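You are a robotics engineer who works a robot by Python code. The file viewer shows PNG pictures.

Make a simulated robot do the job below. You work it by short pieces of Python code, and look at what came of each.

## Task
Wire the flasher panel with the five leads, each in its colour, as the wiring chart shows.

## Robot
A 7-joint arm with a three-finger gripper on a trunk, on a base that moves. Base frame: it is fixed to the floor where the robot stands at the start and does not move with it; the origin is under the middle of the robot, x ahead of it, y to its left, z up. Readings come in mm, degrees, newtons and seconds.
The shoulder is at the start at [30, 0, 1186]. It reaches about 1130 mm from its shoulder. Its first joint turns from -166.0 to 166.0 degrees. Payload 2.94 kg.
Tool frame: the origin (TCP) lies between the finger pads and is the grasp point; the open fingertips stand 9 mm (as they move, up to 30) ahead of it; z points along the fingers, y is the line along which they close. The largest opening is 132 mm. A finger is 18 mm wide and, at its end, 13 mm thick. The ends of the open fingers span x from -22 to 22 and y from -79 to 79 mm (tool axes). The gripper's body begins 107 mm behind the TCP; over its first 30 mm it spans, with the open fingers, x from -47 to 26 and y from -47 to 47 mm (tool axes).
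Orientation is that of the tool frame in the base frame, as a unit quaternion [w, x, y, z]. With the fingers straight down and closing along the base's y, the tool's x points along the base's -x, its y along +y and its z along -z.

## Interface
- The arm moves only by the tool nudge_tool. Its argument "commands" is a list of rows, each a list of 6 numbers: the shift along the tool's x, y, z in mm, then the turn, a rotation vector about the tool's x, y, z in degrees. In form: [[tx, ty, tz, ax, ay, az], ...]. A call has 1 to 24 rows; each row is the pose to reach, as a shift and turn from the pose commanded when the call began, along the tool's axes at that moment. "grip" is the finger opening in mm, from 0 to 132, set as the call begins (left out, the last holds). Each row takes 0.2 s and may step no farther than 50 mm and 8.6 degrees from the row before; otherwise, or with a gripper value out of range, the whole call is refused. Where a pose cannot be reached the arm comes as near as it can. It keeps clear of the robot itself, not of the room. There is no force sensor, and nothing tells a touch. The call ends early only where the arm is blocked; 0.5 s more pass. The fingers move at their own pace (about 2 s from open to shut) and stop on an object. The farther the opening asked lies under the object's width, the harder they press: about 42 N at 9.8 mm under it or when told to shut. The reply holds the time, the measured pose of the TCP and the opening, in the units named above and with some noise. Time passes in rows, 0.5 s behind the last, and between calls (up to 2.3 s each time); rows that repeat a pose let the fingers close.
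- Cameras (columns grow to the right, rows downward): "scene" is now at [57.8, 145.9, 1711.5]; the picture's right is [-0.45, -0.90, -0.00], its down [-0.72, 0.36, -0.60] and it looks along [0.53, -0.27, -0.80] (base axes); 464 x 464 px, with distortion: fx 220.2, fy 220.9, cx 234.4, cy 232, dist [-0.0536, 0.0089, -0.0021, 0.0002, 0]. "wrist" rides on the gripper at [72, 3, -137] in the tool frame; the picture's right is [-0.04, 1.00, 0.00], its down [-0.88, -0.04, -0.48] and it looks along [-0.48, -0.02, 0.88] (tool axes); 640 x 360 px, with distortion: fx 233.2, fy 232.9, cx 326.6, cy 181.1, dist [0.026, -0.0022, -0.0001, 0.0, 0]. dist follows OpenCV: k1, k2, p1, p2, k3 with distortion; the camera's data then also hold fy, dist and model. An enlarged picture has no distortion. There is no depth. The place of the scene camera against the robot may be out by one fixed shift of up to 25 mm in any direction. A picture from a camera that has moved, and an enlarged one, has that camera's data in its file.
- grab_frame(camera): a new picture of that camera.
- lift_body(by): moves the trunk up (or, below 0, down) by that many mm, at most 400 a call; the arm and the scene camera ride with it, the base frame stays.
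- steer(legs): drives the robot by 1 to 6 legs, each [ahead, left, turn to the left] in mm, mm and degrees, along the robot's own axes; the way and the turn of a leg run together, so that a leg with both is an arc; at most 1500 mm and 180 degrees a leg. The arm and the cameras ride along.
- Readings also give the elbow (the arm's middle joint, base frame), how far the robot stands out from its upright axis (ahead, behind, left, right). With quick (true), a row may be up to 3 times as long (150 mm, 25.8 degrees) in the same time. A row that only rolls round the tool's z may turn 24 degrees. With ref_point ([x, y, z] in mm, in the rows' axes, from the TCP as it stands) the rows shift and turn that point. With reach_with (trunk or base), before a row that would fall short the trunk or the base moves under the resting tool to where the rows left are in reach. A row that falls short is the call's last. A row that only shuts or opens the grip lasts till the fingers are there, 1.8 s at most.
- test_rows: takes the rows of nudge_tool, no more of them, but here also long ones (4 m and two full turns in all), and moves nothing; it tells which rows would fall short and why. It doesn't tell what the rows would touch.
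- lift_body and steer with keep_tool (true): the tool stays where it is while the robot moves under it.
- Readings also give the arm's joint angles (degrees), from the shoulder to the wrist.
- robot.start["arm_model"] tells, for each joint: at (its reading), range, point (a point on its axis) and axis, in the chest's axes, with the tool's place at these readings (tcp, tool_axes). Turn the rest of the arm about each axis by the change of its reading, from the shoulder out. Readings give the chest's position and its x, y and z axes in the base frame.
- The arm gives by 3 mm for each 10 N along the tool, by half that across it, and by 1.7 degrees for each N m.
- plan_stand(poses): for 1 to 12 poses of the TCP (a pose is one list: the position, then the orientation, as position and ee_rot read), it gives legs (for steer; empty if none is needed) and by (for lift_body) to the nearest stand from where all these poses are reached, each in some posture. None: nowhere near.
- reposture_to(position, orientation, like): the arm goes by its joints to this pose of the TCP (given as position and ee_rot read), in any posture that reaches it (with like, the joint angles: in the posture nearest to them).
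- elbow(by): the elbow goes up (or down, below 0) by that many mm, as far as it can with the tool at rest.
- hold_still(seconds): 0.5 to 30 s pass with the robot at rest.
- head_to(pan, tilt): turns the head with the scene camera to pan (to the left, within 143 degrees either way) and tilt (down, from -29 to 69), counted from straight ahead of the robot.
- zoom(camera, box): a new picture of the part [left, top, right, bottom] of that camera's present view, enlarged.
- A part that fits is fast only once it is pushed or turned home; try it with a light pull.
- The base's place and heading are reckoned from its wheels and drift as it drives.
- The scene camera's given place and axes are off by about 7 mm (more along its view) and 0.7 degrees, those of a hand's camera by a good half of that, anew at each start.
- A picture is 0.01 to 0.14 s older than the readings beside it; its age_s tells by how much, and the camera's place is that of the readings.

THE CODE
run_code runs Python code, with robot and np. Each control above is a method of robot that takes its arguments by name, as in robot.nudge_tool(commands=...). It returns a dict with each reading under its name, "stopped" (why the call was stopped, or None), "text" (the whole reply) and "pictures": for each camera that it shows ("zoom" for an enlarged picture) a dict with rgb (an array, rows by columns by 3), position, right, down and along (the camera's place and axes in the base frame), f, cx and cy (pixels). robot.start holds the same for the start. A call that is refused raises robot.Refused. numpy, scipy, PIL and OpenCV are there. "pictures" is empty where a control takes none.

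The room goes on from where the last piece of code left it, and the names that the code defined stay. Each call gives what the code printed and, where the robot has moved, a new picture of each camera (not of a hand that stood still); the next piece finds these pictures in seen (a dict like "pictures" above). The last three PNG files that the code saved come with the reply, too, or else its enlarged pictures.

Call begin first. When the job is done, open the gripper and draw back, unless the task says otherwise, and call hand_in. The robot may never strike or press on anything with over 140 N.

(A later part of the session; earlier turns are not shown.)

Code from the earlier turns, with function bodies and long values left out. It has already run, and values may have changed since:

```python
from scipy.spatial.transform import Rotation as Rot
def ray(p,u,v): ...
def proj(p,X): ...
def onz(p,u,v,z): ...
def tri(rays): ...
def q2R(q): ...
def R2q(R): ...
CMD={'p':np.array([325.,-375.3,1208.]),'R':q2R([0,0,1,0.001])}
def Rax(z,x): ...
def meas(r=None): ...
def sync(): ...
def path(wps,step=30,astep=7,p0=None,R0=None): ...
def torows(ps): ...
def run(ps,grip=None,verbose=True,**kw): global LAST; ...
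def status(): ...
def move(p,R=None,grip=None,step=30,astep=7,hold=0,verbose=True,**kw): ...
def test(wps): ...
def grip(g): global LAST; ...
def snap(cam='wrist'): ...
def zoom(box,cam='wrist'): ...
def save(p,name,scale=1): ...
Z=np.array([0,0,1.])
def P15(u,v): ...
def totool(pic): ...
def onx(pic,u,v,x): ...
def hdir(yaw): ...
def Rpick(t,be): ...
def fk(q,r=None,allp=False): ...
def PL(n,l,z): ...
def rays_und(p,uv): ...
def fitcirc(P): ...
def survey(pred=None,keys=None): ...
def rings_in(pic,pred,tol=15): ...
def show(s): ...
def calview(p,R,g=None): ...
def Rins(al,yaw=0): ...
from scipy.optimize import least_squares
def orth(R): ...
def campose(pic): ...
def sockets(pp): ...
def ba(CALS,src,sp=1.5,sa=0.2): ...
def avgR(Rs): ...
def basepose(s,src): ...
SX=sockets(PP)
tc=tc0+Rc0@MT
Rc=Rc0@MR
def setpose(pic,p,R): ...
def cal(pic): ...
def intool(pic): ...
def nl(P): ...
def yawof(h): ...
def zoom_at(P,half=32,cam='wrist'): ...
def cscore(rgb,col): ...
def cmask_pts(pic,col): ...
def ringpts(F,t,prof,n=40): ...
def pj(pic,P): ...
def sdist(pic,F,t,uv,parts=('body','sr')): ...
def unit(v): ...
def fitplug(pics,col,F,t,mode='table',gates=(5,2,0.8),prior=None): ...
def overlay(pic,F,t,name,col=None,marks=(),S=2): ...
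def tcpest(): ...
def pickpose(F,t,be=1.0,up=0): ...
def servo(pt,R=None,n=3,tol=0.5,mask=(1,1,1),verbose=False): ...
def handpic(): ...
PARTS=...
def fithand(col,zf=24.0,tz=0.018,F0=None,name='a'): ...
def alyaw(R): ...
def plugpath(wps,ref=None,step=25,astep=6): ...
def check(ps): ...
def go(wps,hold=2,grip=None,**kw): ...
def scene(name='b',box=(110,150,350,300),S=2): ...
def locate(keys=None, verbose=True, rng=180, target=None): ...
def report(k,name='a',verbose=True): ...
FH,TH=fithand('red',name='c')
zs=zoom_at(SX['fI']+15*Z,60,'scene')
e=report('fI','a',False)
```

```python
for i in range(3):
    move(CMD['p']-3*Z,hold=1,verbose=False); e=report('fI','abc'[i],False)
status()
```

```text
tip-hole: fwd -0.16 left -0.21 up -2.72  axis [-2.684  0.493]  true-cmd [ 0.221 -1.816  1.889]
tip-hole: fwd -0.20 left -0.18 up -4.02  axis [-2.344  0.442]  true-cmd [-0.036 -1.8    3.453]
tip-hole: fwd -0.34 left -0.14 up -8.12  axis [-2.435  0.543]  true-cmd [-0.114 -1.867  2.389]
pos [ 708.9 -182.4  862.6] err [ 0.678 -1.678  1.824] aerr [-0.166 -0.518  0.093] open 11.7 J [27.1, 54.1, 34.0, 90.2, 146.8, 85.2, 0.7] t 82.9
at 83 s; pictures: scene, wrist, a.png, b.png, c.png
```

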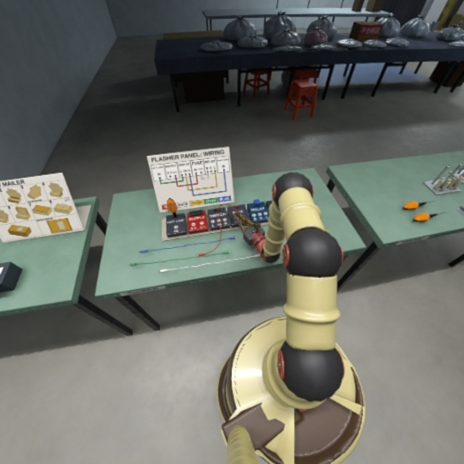

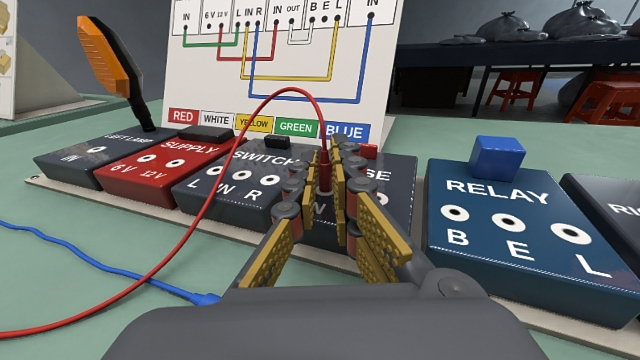

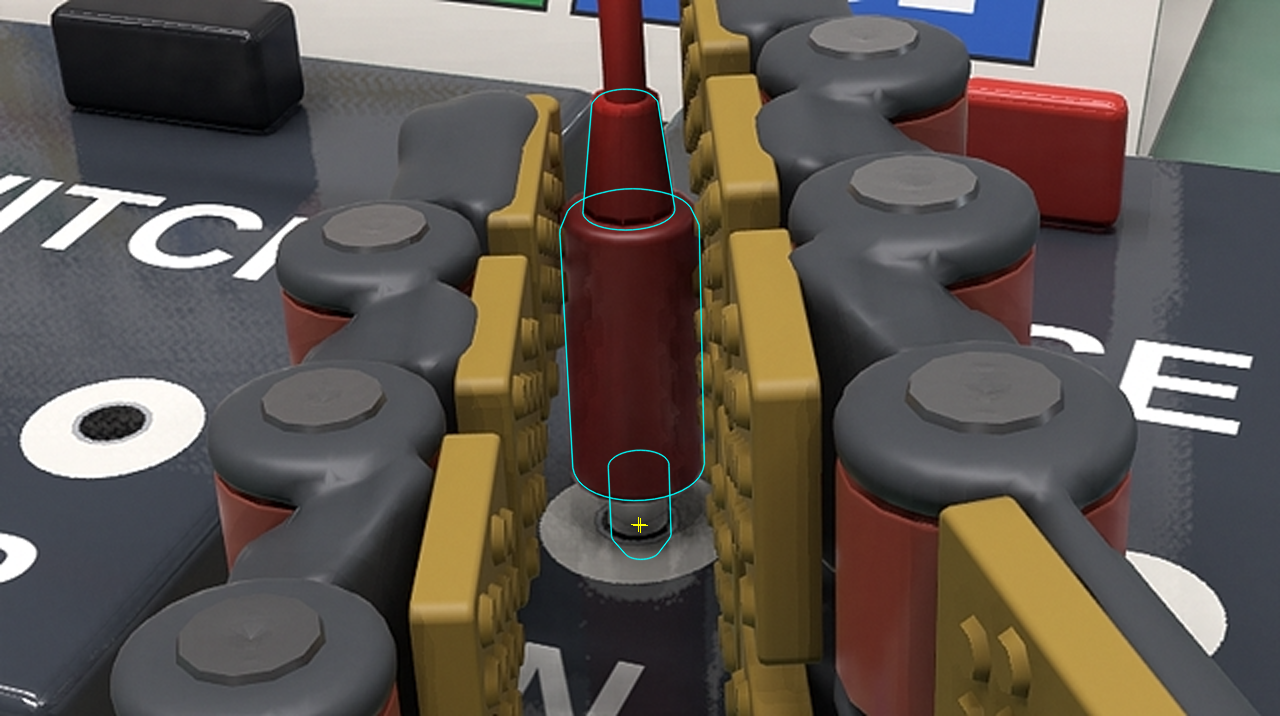

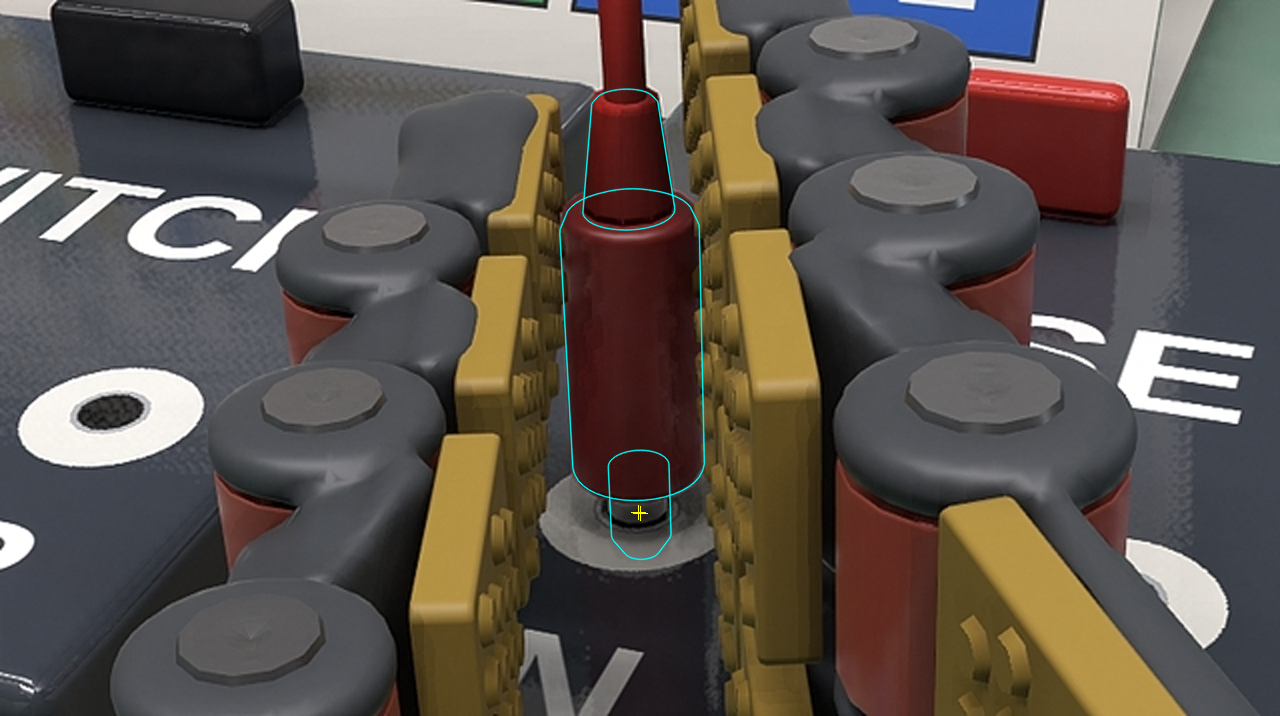

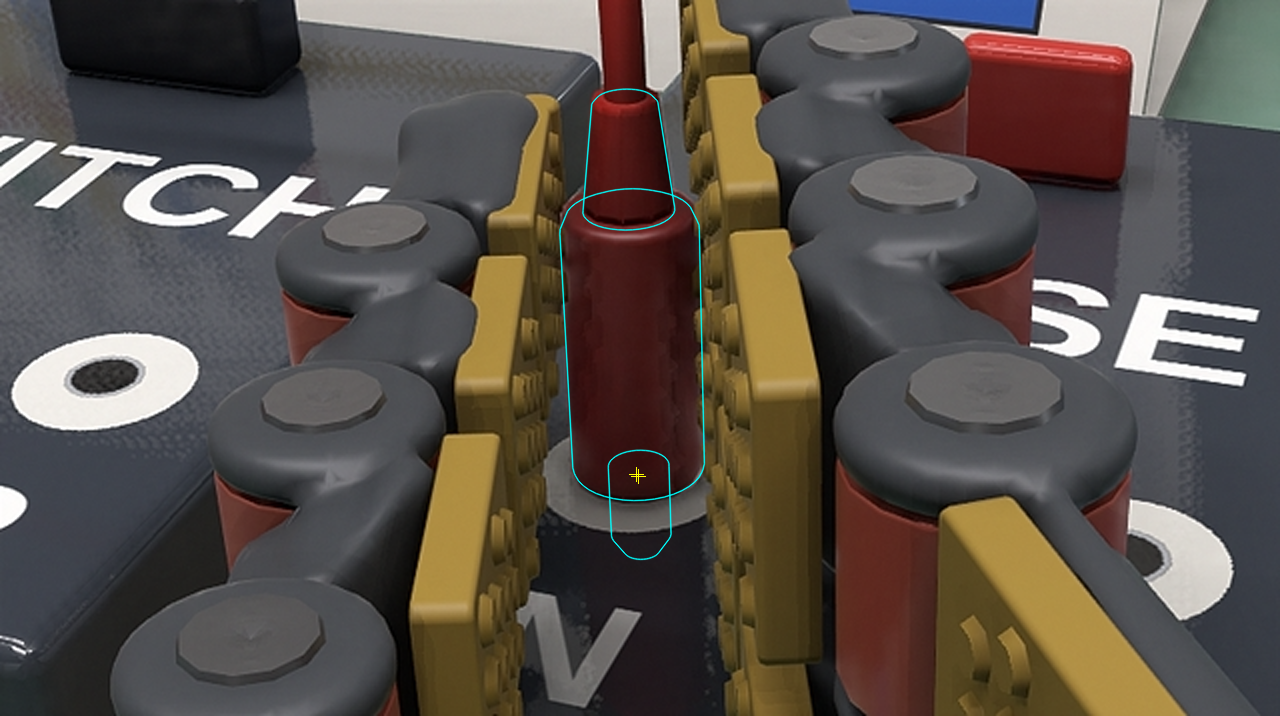

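```python
for i in range(2):
    move(CMD['p']-2*Z,hold=1,verbose=False); e=report('fI','abc'[i],False)
status()
```

```text
tip-hole: fwd -0.31 left -0.15 up -8.16  axis [-2.135  0.482]  true-cmd [-0.273 -1.846  4.233]
tip-hole: fwd -0.15 left -0.18 up -8.21  axis [-1.959  0.429]  true-cmd [-0.223 -1.832  6.118]
pos [ 708.8 -182.3  862.3] err [ 0.578 -1.578  5.524] aerr [-0.214 -1.09   0.173] open 11.7 J [27.0, 54.6, 34.0, 89.7, 146.9, 85.6, 0.6] t 83.9
at 84 s; pictures: scene, wrist, a.png, b.png
```

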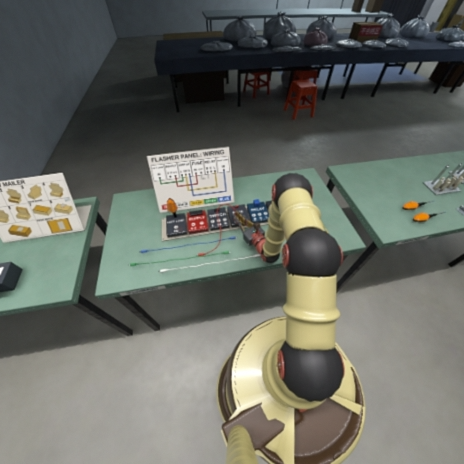

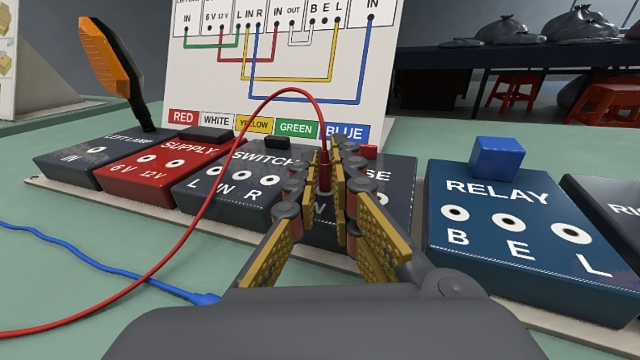

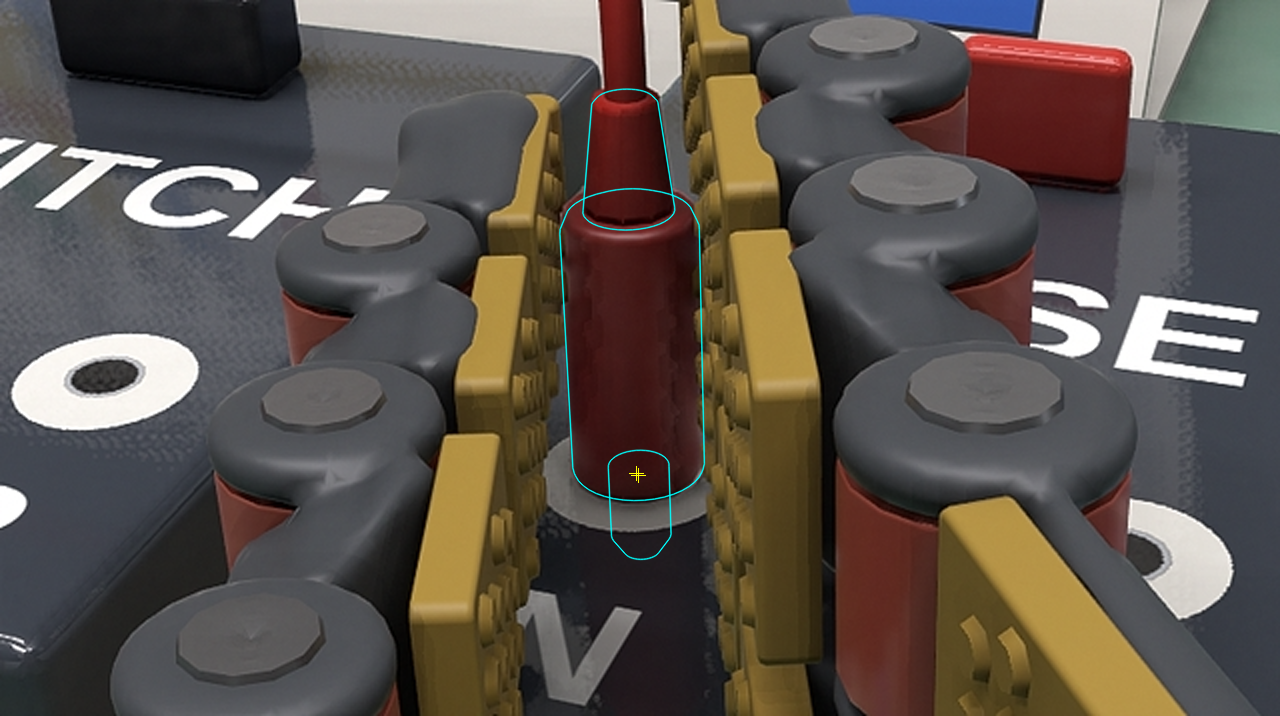

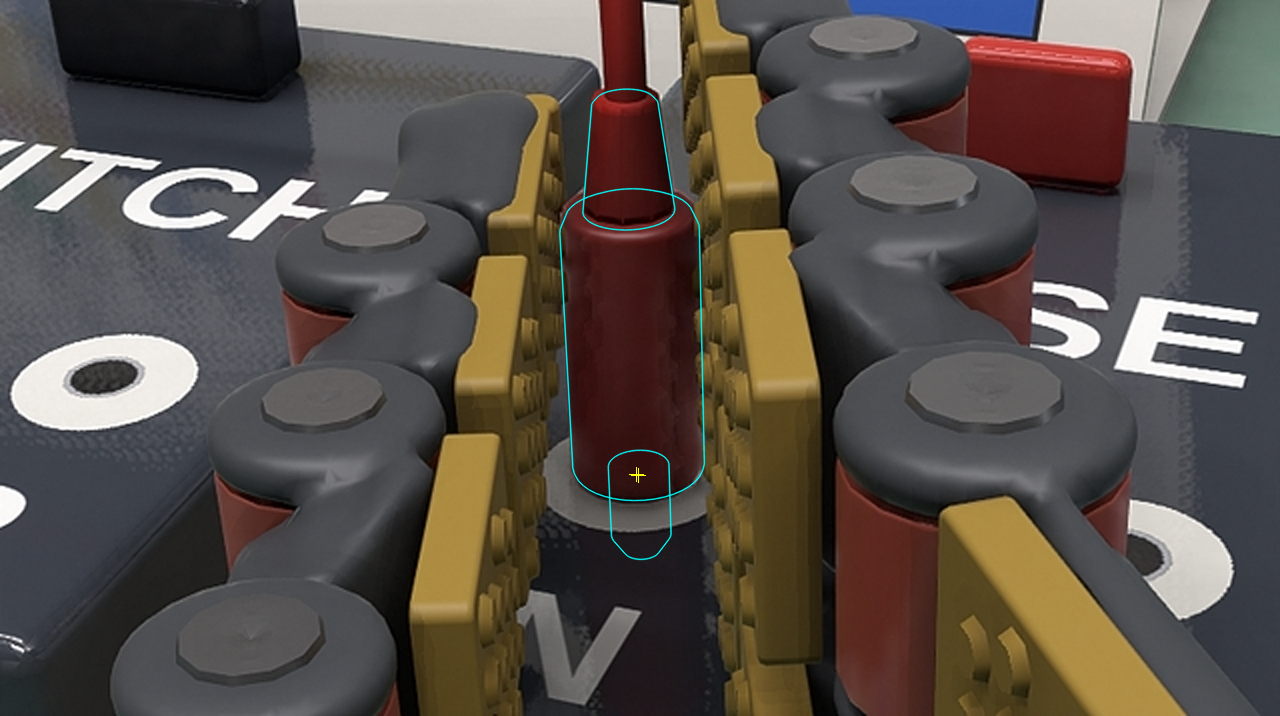

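```python
for dz in (6.5,1.5,1.0):
    move(CMD['p']+dz*Z,hold=1,verbose=False); e=report('fI','a',False)
status()
```

```text
tip-hole: fwd -0.15 left -0.17 up -8.15  axis [-2.712  0.535]  true-cmd [ 0.251 -1.813 -0.036]
tip-hole: fwd -0.17 left -0.15 up -8.12  axis [-2.861  0.514]  true-cmd [ 0.321 -1.755 -1.443]
tip-hole: fwd -0.17 left -0.15 up -8.08  axis [-2.906  0.462]  true-cmd [ 0.344 -1.706 -2.385]
pos [ 709.4 -182.2  862.8] err [ 1.178 -1.478 -2.976] aerr [-0.193 -0.116 -0.074] open 11.7 J [27.0, 53.5, 34.1, 90.7, 147.1, 85.0, 0.5] t 85.5
at 86 s; pictures: scene, wrist, a.png
```

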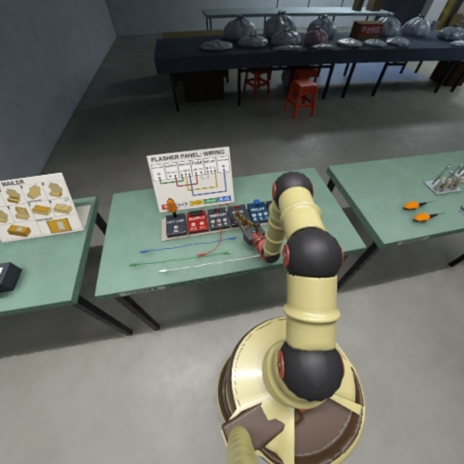

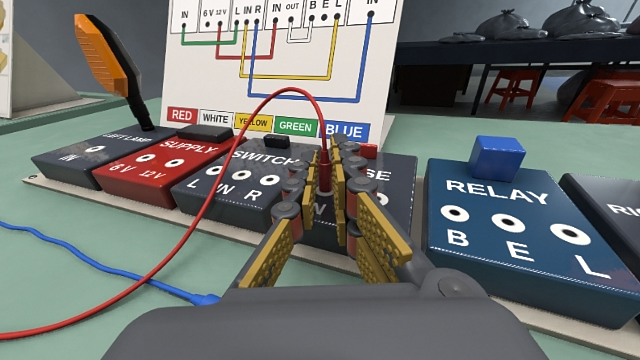

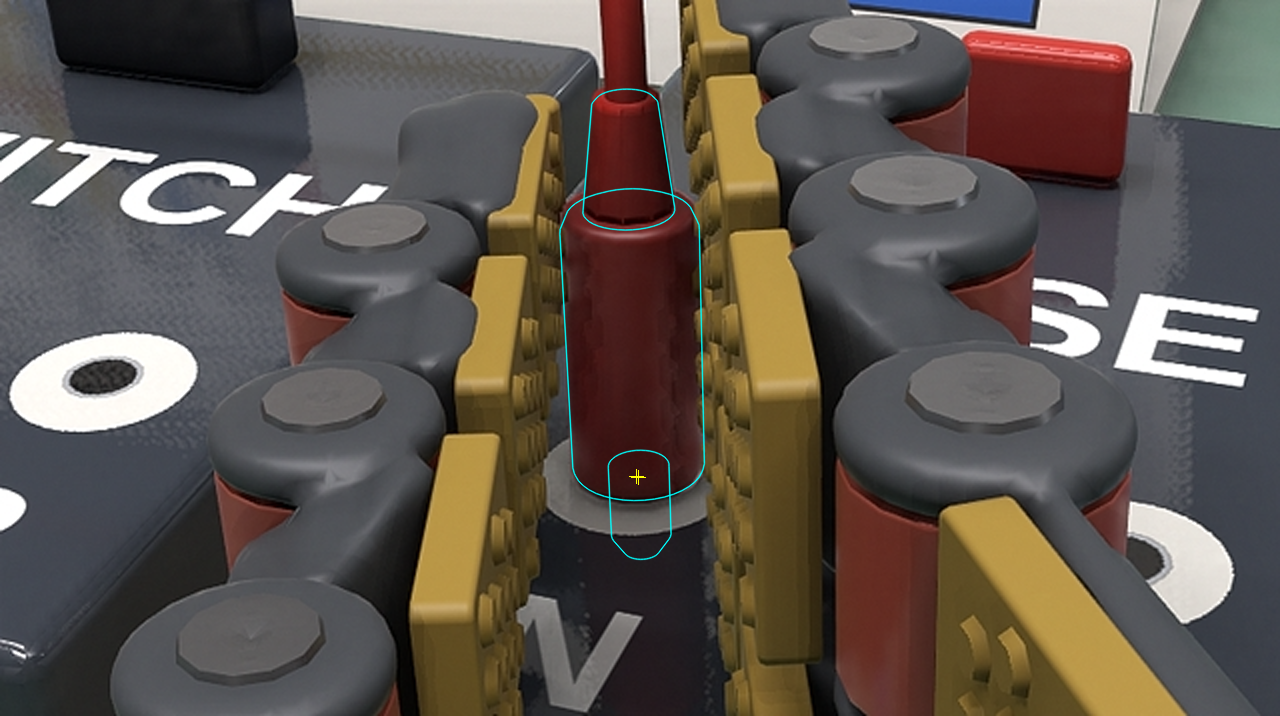

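```python
def release(g=22,back=35):
    grip(g)
    h=hdir(alyaw(CMD['R'])[1])
    move(CMD['p']-12*h+1.5*Z,step=6,verbose=False)
    move(CMD['p']-(back-12)*h+10*Z,step=12,hold=1)
move(CMD['p']-1.5*Z,hold=1,verbose=False)
release()
zp=zoom_at(SX['fI']+15*Z,35);overlay(zp,SX['fI'],-Z,'a')
Fs,ts=fitplug(zp,'red',SX['fI'],-Z,'free',gates=(3,1,.5),prior=lambda F,t:list((F-SX['fI'])[:2]*10));print(Fs-SX['fI'],ts)
zs=scene()
```

```text
pos [ 709.9 -181.8  863.4] err [ 1.678 -1.078 -0.876] aerr [-0.115 -0.112 -0.157] open 22.3 J [27.0, 53.7, 34.1, 90.5, 147.1, 84.9, 0.7] t 87.0
pos [ 674.9 -185.4  875.1] err [ 1.486 -1.02  -0.676] aerr [-0.197 -0.032 -0.07 ] open 22.3 J [29.4, 50.6, 36.2, 94.7, 144.7, 87.5, -1.1] t 89.1
fit n [298] rms 0.378
[ 0.002 -0.576  1.379] [-0.17  -0.004 -0.986]
at 89 s; pictures: scene, wrist, a.png, b.png
```

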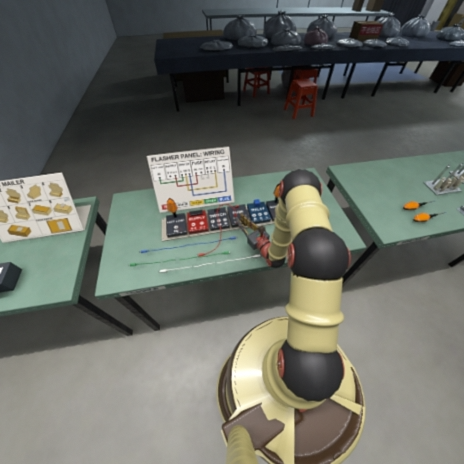

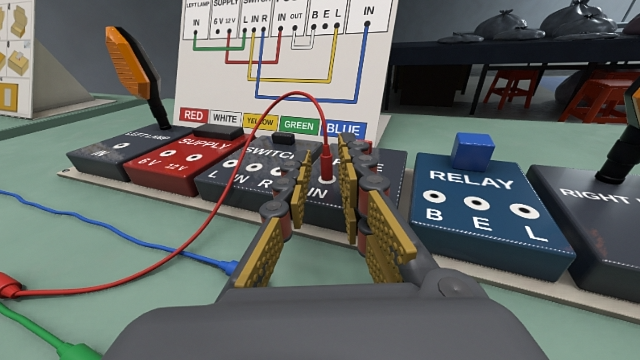

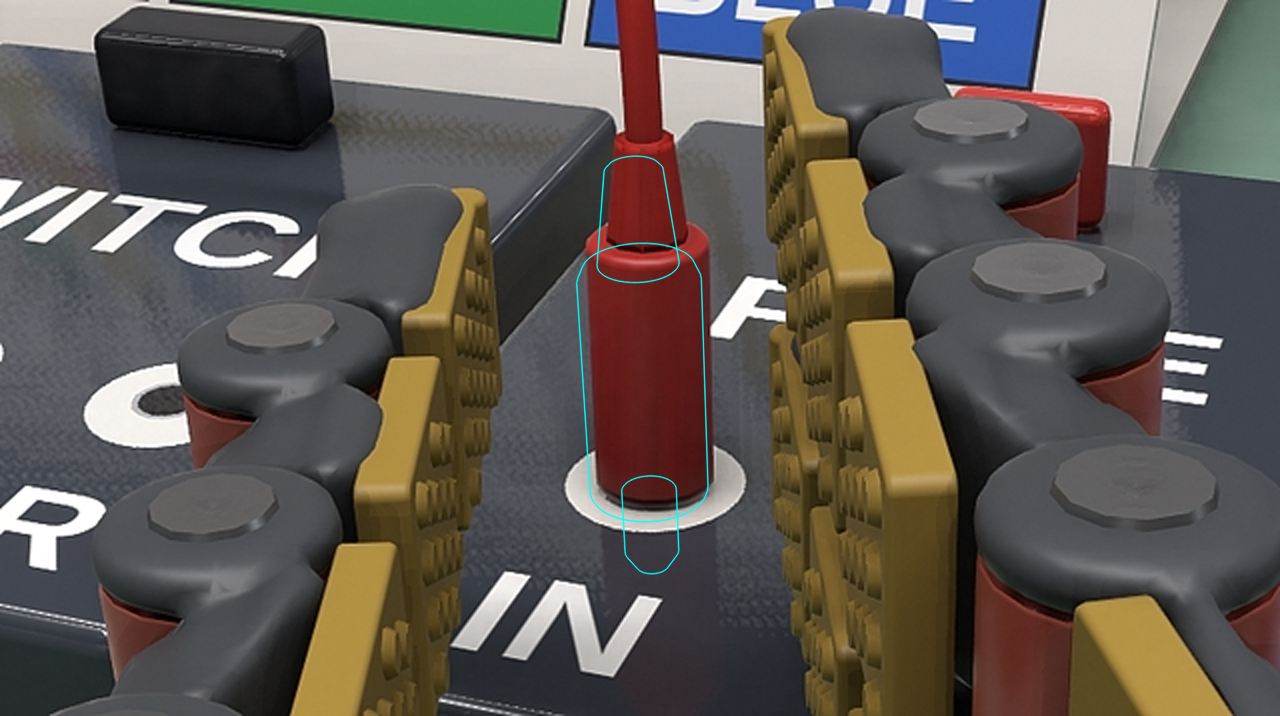

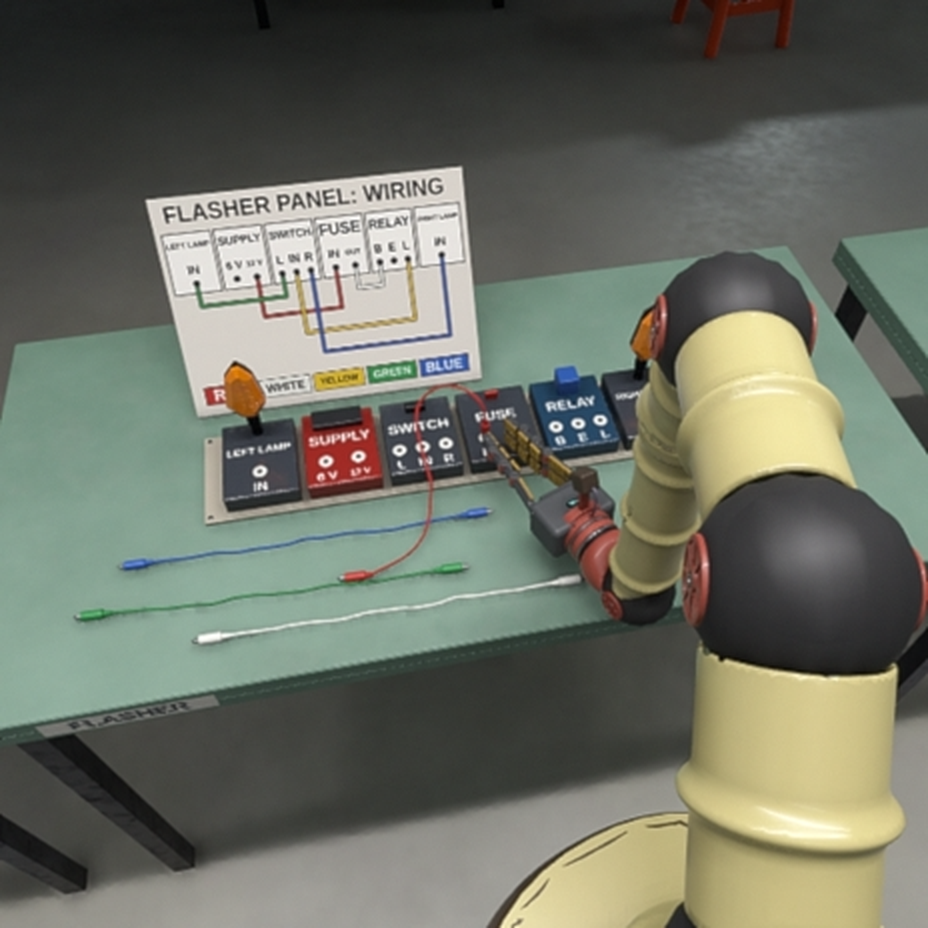

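```python
def zoom_true(P,half=35,target=None):
    pt,Rt=locate(target=target,rng=400)
    zp=zoom_at(P,half); return setpose(zp,pt+Rt@tc,Rt@Rc)
za=zoom_true(SX['fI']+15*Z,30,'fI')
go([(SX['fI']-70*hdir(30)+50*Z,8,30),(SX['fI']-80*hdir(65)+45*Z,6,65)],grip=50)
zb=zoom_true(SX['fI']+15*Z,30,'fI')
Fs,ts=fitplug([za,zb],'red',SX['fI']+Z,-Z,'free',gates=(4,2,1,.5));print(nl(Fs-SX['fI']),nl(ts))
overlay(za,Fs,ts,'a',marks=[SX['fI']]);overlay(zb,Fs,ts,'b',marks=[SX['fI']])
```

```text
rings ['rL', 'rE', 'rB', 'sI', '12', '6', 'LL'] corr [ 0.081  0.699 -0.806  0.027  0.033 -0.023] cost 1.3
pos [ 668.6 -259.6  907.4] err [ 1.986 -0.81  -0.236] aerr [0.211 0.126 0.267] open 50.6 J [44.9, 63.5, 18.8, 69.6, 81.8, 87.6, 27.8] t 91.4
rings ['fO', 'sR', 'sI', '12', '6', 'LL'] corr [-1.508 -0.407 -0.192  0.022  0.045 -0.034] cost 1.5
fit n [329, 325] rms 0.177
[0.327 0.099 0.718] [-0.065 -0.013 -0.998]
at 91 s; pictures: scene, wrist, a.png, b.png
```

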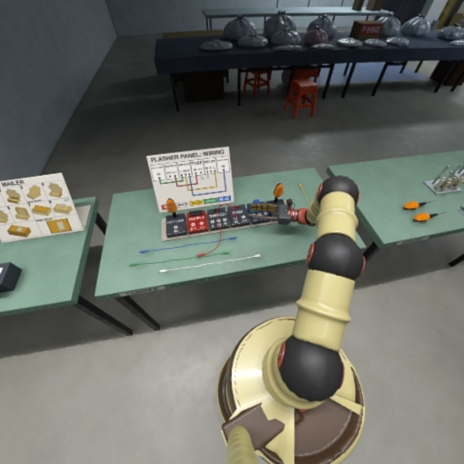

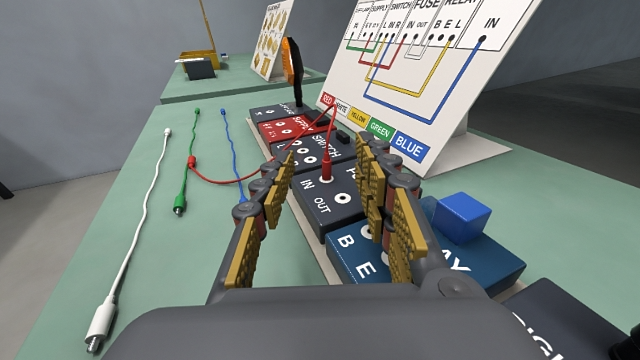

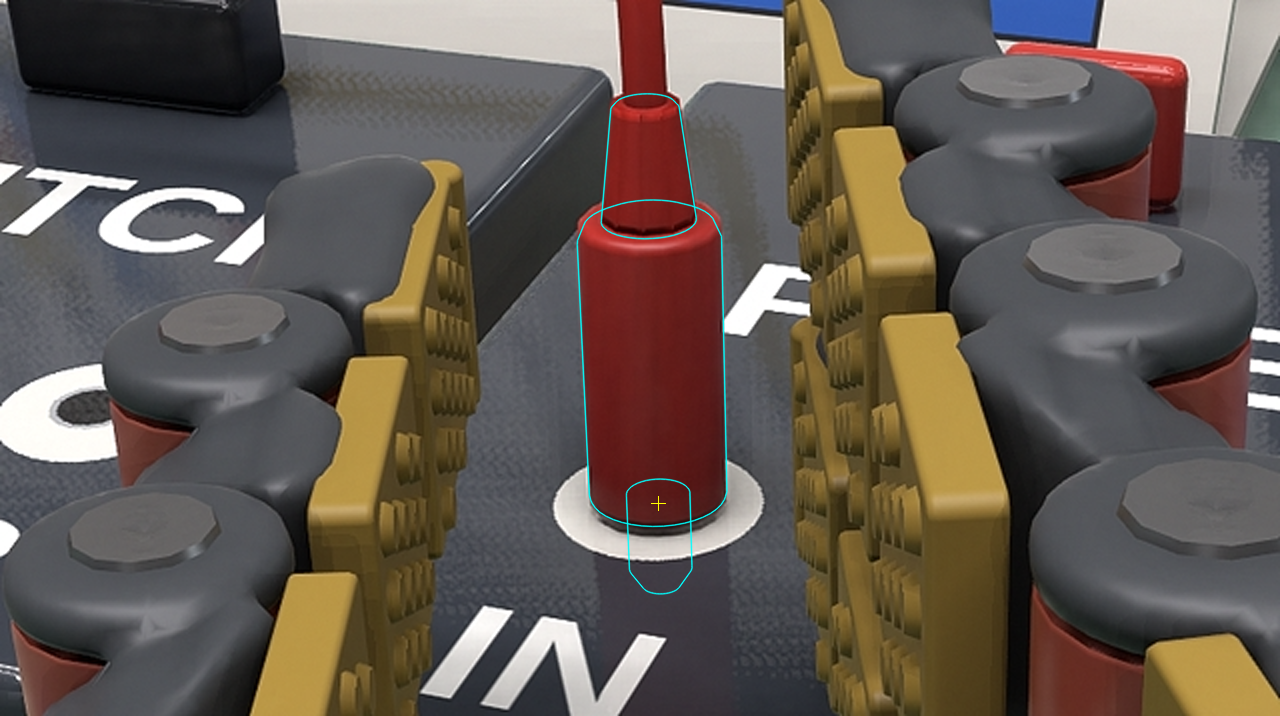

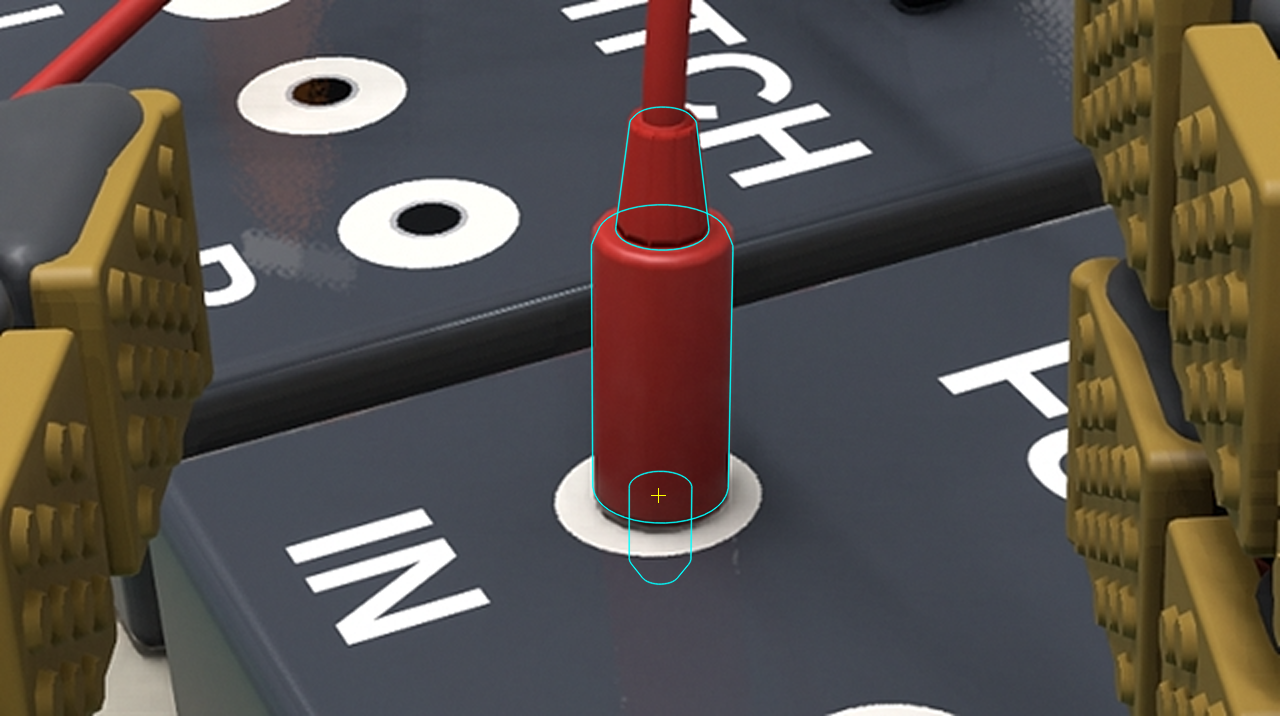

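```python
PARTS={'body':[(0,5.85),(-0.3,5.95),(-24.8,5.95),(-25.7,5.5),(-26,4.6)],'sr':[(-26,3.9),(-35.4,2.8),(-35.8,2.5)],'pin':[(0,2.75),(7.3,2.75),(9.0,1.7),(9.5,0.8)]}
go([(PL(650,-70,930),15,65),(PL(600,50,930),90,100),(PL(590,200,900),90,190),(PL(590,230,870),91,270)],grip=30)
zs=scene()
```

```text
would fall short: row 15, 16 (row 15: joint 3, 5 at its end (1 is at the shoulder); short by 4.0 mm and 99.0 degrees; another posture of the arm reaches the last pose; with reach_with the robot looks for a place from which the rows are in reach)
at 91 s; pictures: scene, wrist, b.png
```

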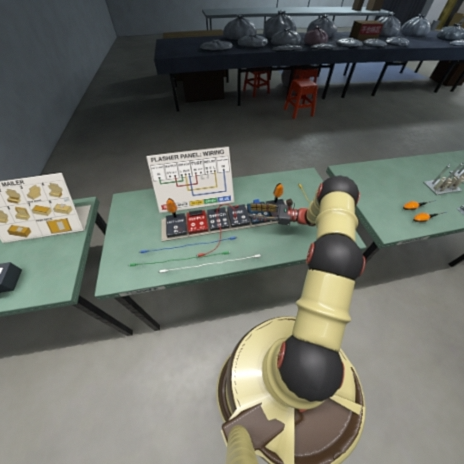

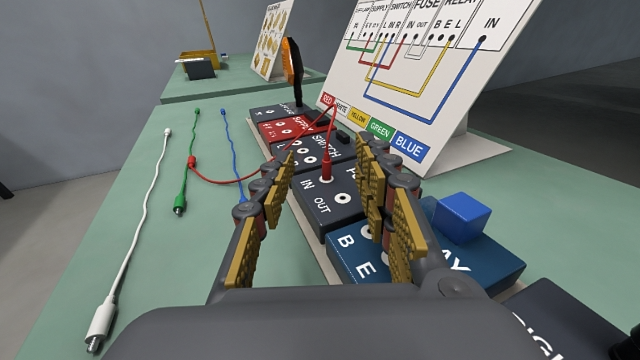

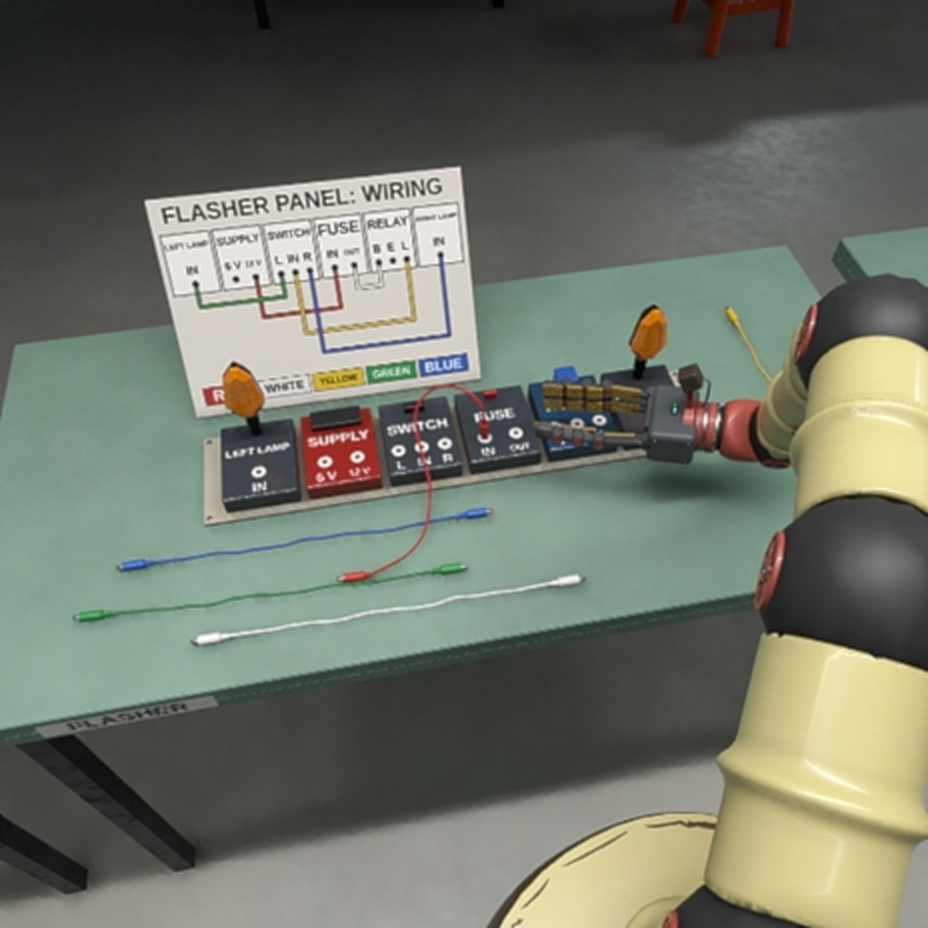

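```python
def torows(ps):
    p0,R0=CMD['p'],CMD['R'];out=[];prev=np.zeros(3)
    for p,R in ps:
        rv=np.degrees(Rot.from_matrix(R0.T@R).as_rotvec());a=np.linalg.norm(rv)
        if a>1e-6:
            alt=rv*(a-360)/a
            if np.linalg.norm(alt-prev)<np.linalg.norm(rv-prev): rv=alt
        prev=rv;out.append([float(a) for a in np.r_[R0.T@(p-p0),rv]])
    return out
go([(PL(650,-70,930),15,65),(PL(600,50,930),90,100),(PL(590,200,900),90,190),(PL(590,230,870),91,270)],grip=30)
zs=scene()
```

```text
pos [622.8  54.  891.7] err [ 0.832 -1.774 -1.86 ] aerr [-0.418  0.091  0.192] open 30.3 J [-4.9, 33.1, 19.9, 93.5, 1.2, 33.1, -72.4] t 102.4
at 102 s; pictures: scene, wrist, b.png
```

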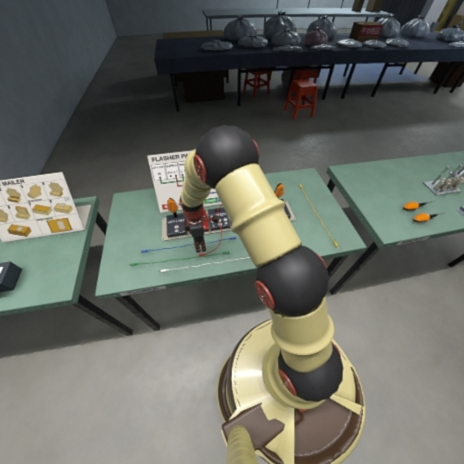

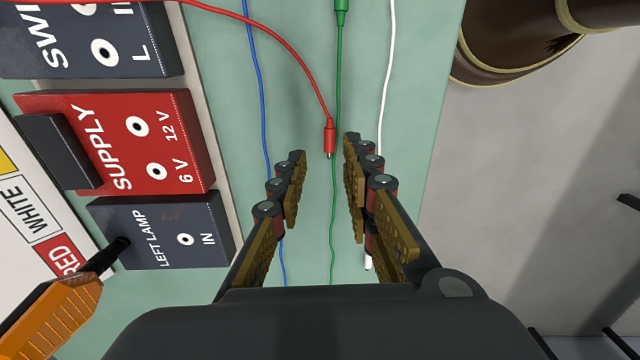

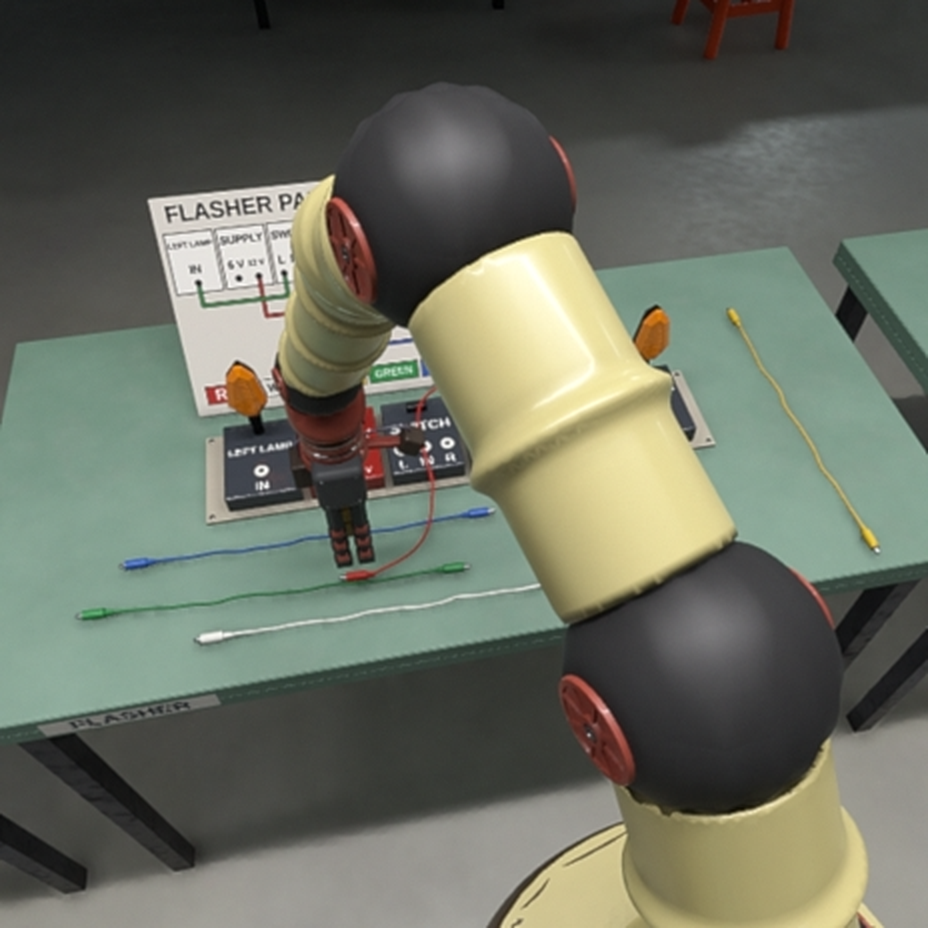

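```python
f=cal(snap());F=onz(f,329,152,806);t=unit(F-onz(f,329,128,806))
zp=zoom_at(F-13*t,35);F,t=fitplug(zp,'red',F,t);print(nl(F),nl(t));overlay(zp,F,t,'a')
```

```text
fit n [303] rms 0.197
[586.271 219.324 806.   ] [0.051 0.999 0.   ]
at 102 s; pictures: a.png
```

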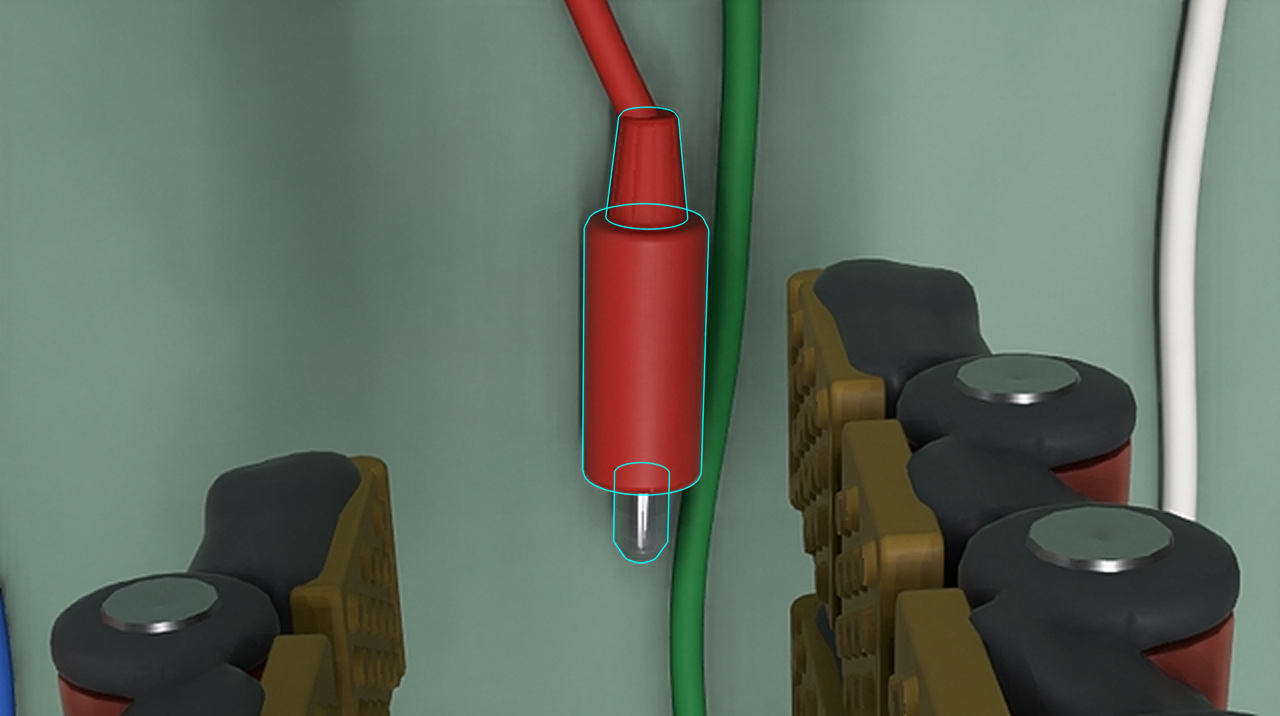

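```python
def plugtool(col,F,t,name=None):
    zp=zoom_at(F-13*t,35); Fi,ti=fitplug(zp,col,F,t)
    pe,Re=tcpest(); a=Re.T@(Fi-pe); print('plug',nl(Fi),'yaw',round(yawof(ti),1),'in tool',a,Re.T@ti,'tcp z',round(pe[2],2))
    if name: overlay(zp,Fi,ti,name)
    return Fi,ti,a,pe
def approach(col,F,t,g=26,up=14):
    p,R=pickpose(F,t,up=up); move(p,R,grip=g,step=15,hold=1,verbose=False)
    F,t,a,pe=plugtool(col,F,t)
    p,R=pickpose(F,t,up=up-4)
    move(p+(CMD['p']-pe)*[1,1,0.5],R,hold=1,verbose=False)
    F,t,a,pe=plugtool(col,F,t,'a')
    return F,t,pe
F,t,pe=approach('red',F,t,g=19,up=18)
```

```text
fit n [289] rms 0.252
plug [587.591 218.746 806.   ] yaw 87.0 in tool [-26.404  -0.329  40.425] [-1.    -0.005  0.014] tcp z 846.04
fit n [290] rms 0.261
plug [586.413 219.87  806.   ] yaw 87.1 in tool [-24.942  -0.141  37.427] [-1.    -0.005  0.012] tcp z 843.13
at 104 s; pictures: scene, wrist, a.png
```

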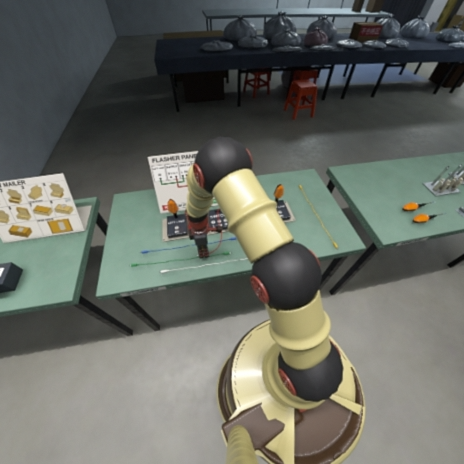

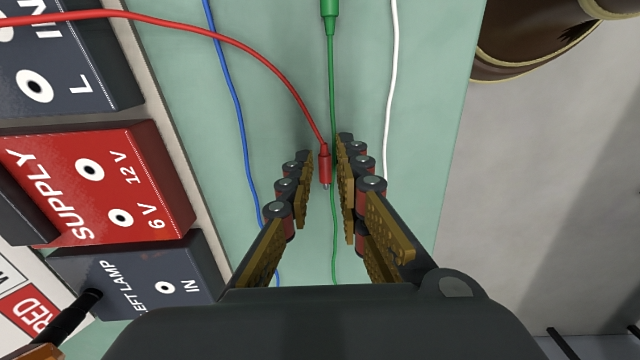

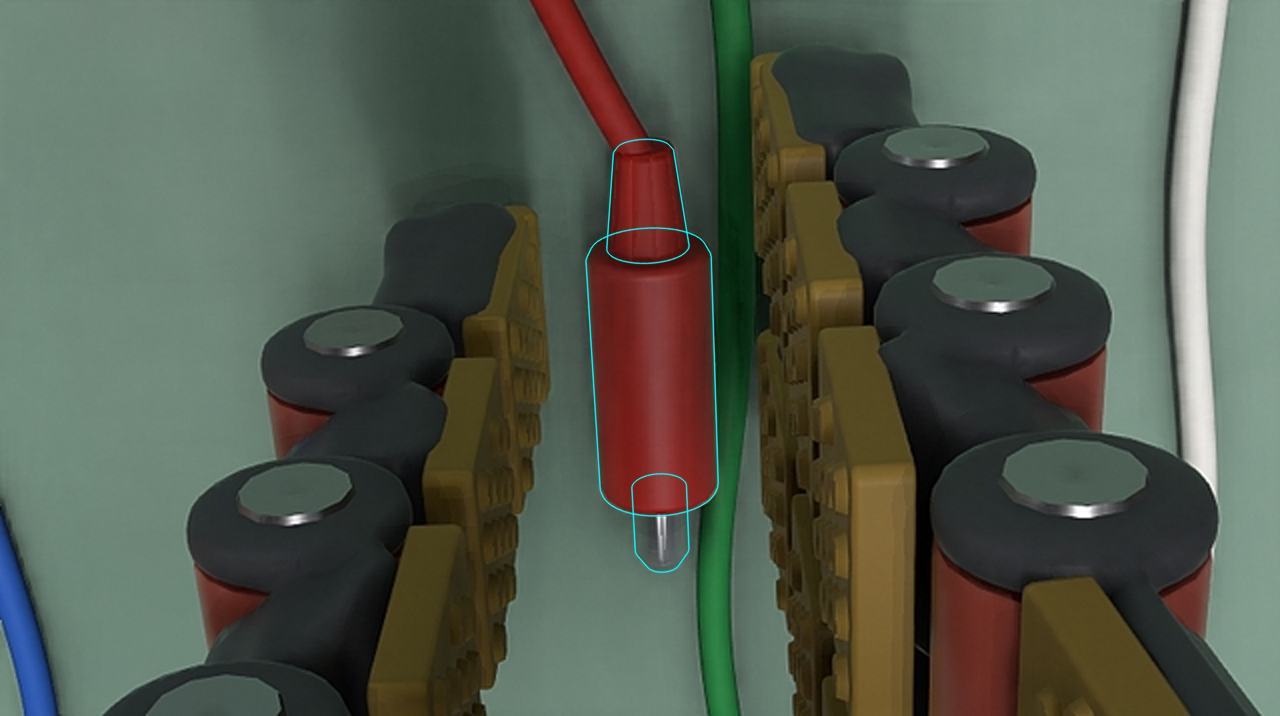

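```python
move(CMD['p']+(834.2-pe[2])*Z,step=5,hold=1)
F,t,a,pe=plugtool('red',F,t)
yv=CMD['R'][:,1]*[1,1,0]
move(CMD['p']-27*yv,step=5,hold=1)
F,t,a,pe=plugtool('red',F-23*yv,t,'a')
```

```text
pos [615.5  46.3 833.7] err [ 0.5   -1.852 -1.653] aerr [-0.224  0.262  0.299] open 19.3 J [-4.1, 38.2, 22.4, 91.8, 1.9, 27.2, -70.9] t 105.1
fit n [286] rms 0.363
plug [586.569 218.666 806.   ] yaw 87.1 in tool [-24.222   0.363  27.417] [-1.    -0.004  0.014] tcp z 833.07
pos [642.7  38.1 838.5] err [ 1.876 -2.171  3.147] aerr [-0.292  0.357 -0.021] open 19.5 J [-3.2, 40.6, 20.8, 87.9, 1.5, 30.5, -71.0] t 106.7
fit n [106] rms 0.473
plug [615.305 215.651 806.   ] yaw 76.4 in tool [-23.06   -0.174  33.007] [-0.983 -0.184  0.011] tcp z 838.73
at 107 s; pictures: scene, wrist, a.png
```

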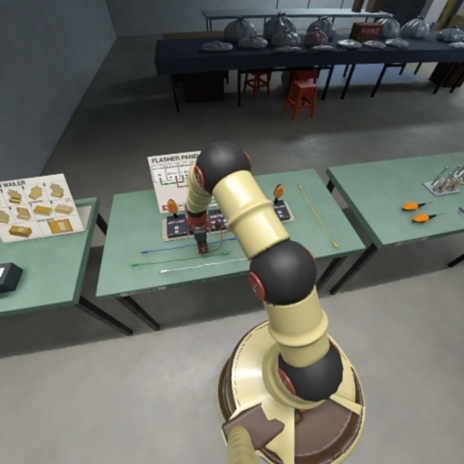

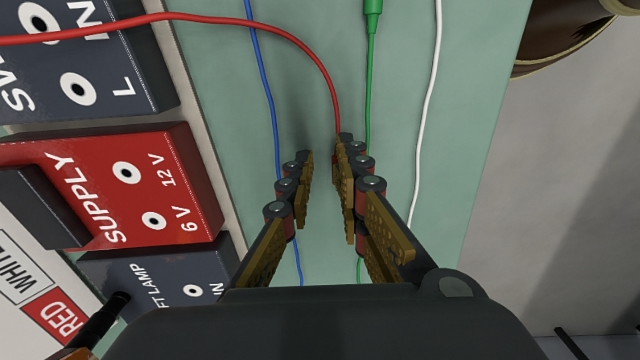

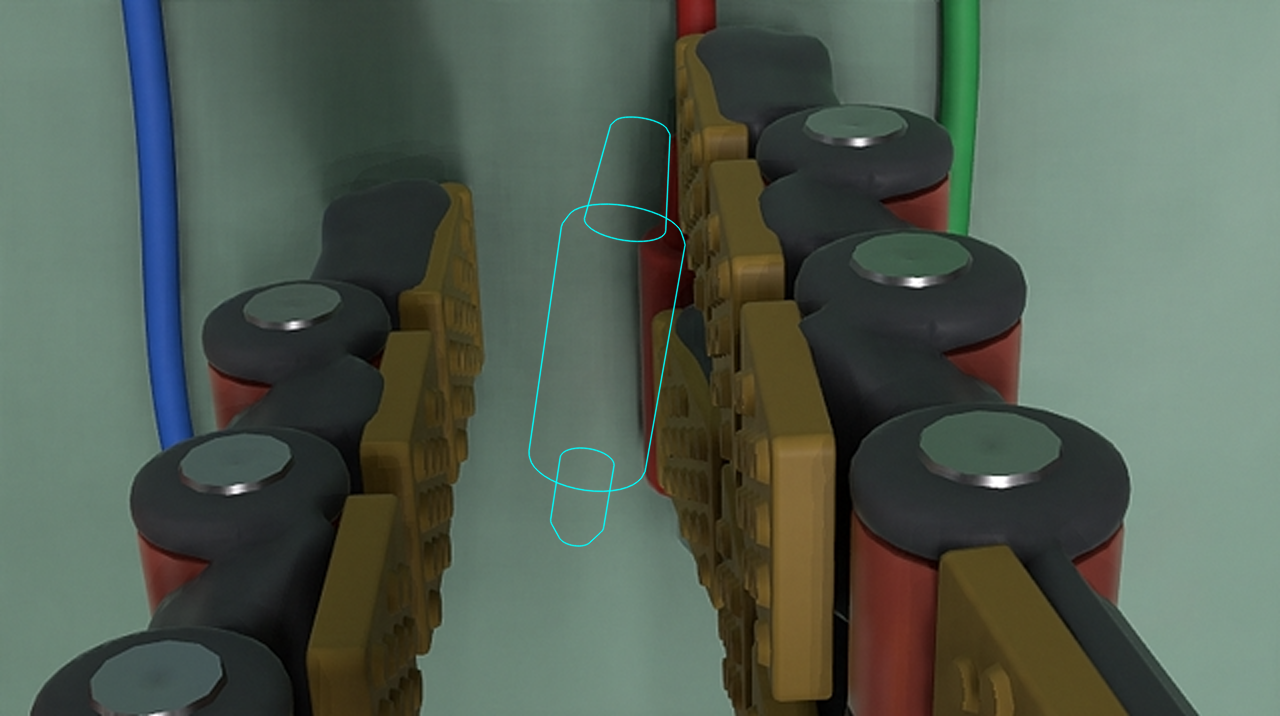

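```python
move(CMD['p']+14*Z,step=5,hold=1)
move(CMD['p']+9*yv,grip=26,step=10,hold=1)
zp=zoom_at(F-13*t,45);save(zp,'a',2)
```

```text
pos [640.7  38.4 848. ] err [-0.124 -1.871 -1.353] aerr [-0.499  0.061 -0.184] open 19.2 J [-3.3, 39.2, 20.8, 88.8, 1.2, 30.6, -70.6] t 107.9
pos [634.   40.9 849. ] err [ 1.784 -1.998 -0.353] aerr [-0.407  0.13  -0.183] open 26.5 J [-3.6, 38.4, 21.3, 90.0, 1.1, 29.8, -70.2] t 108.9
at 109 s; pictures: scene, wrist, a.png
```

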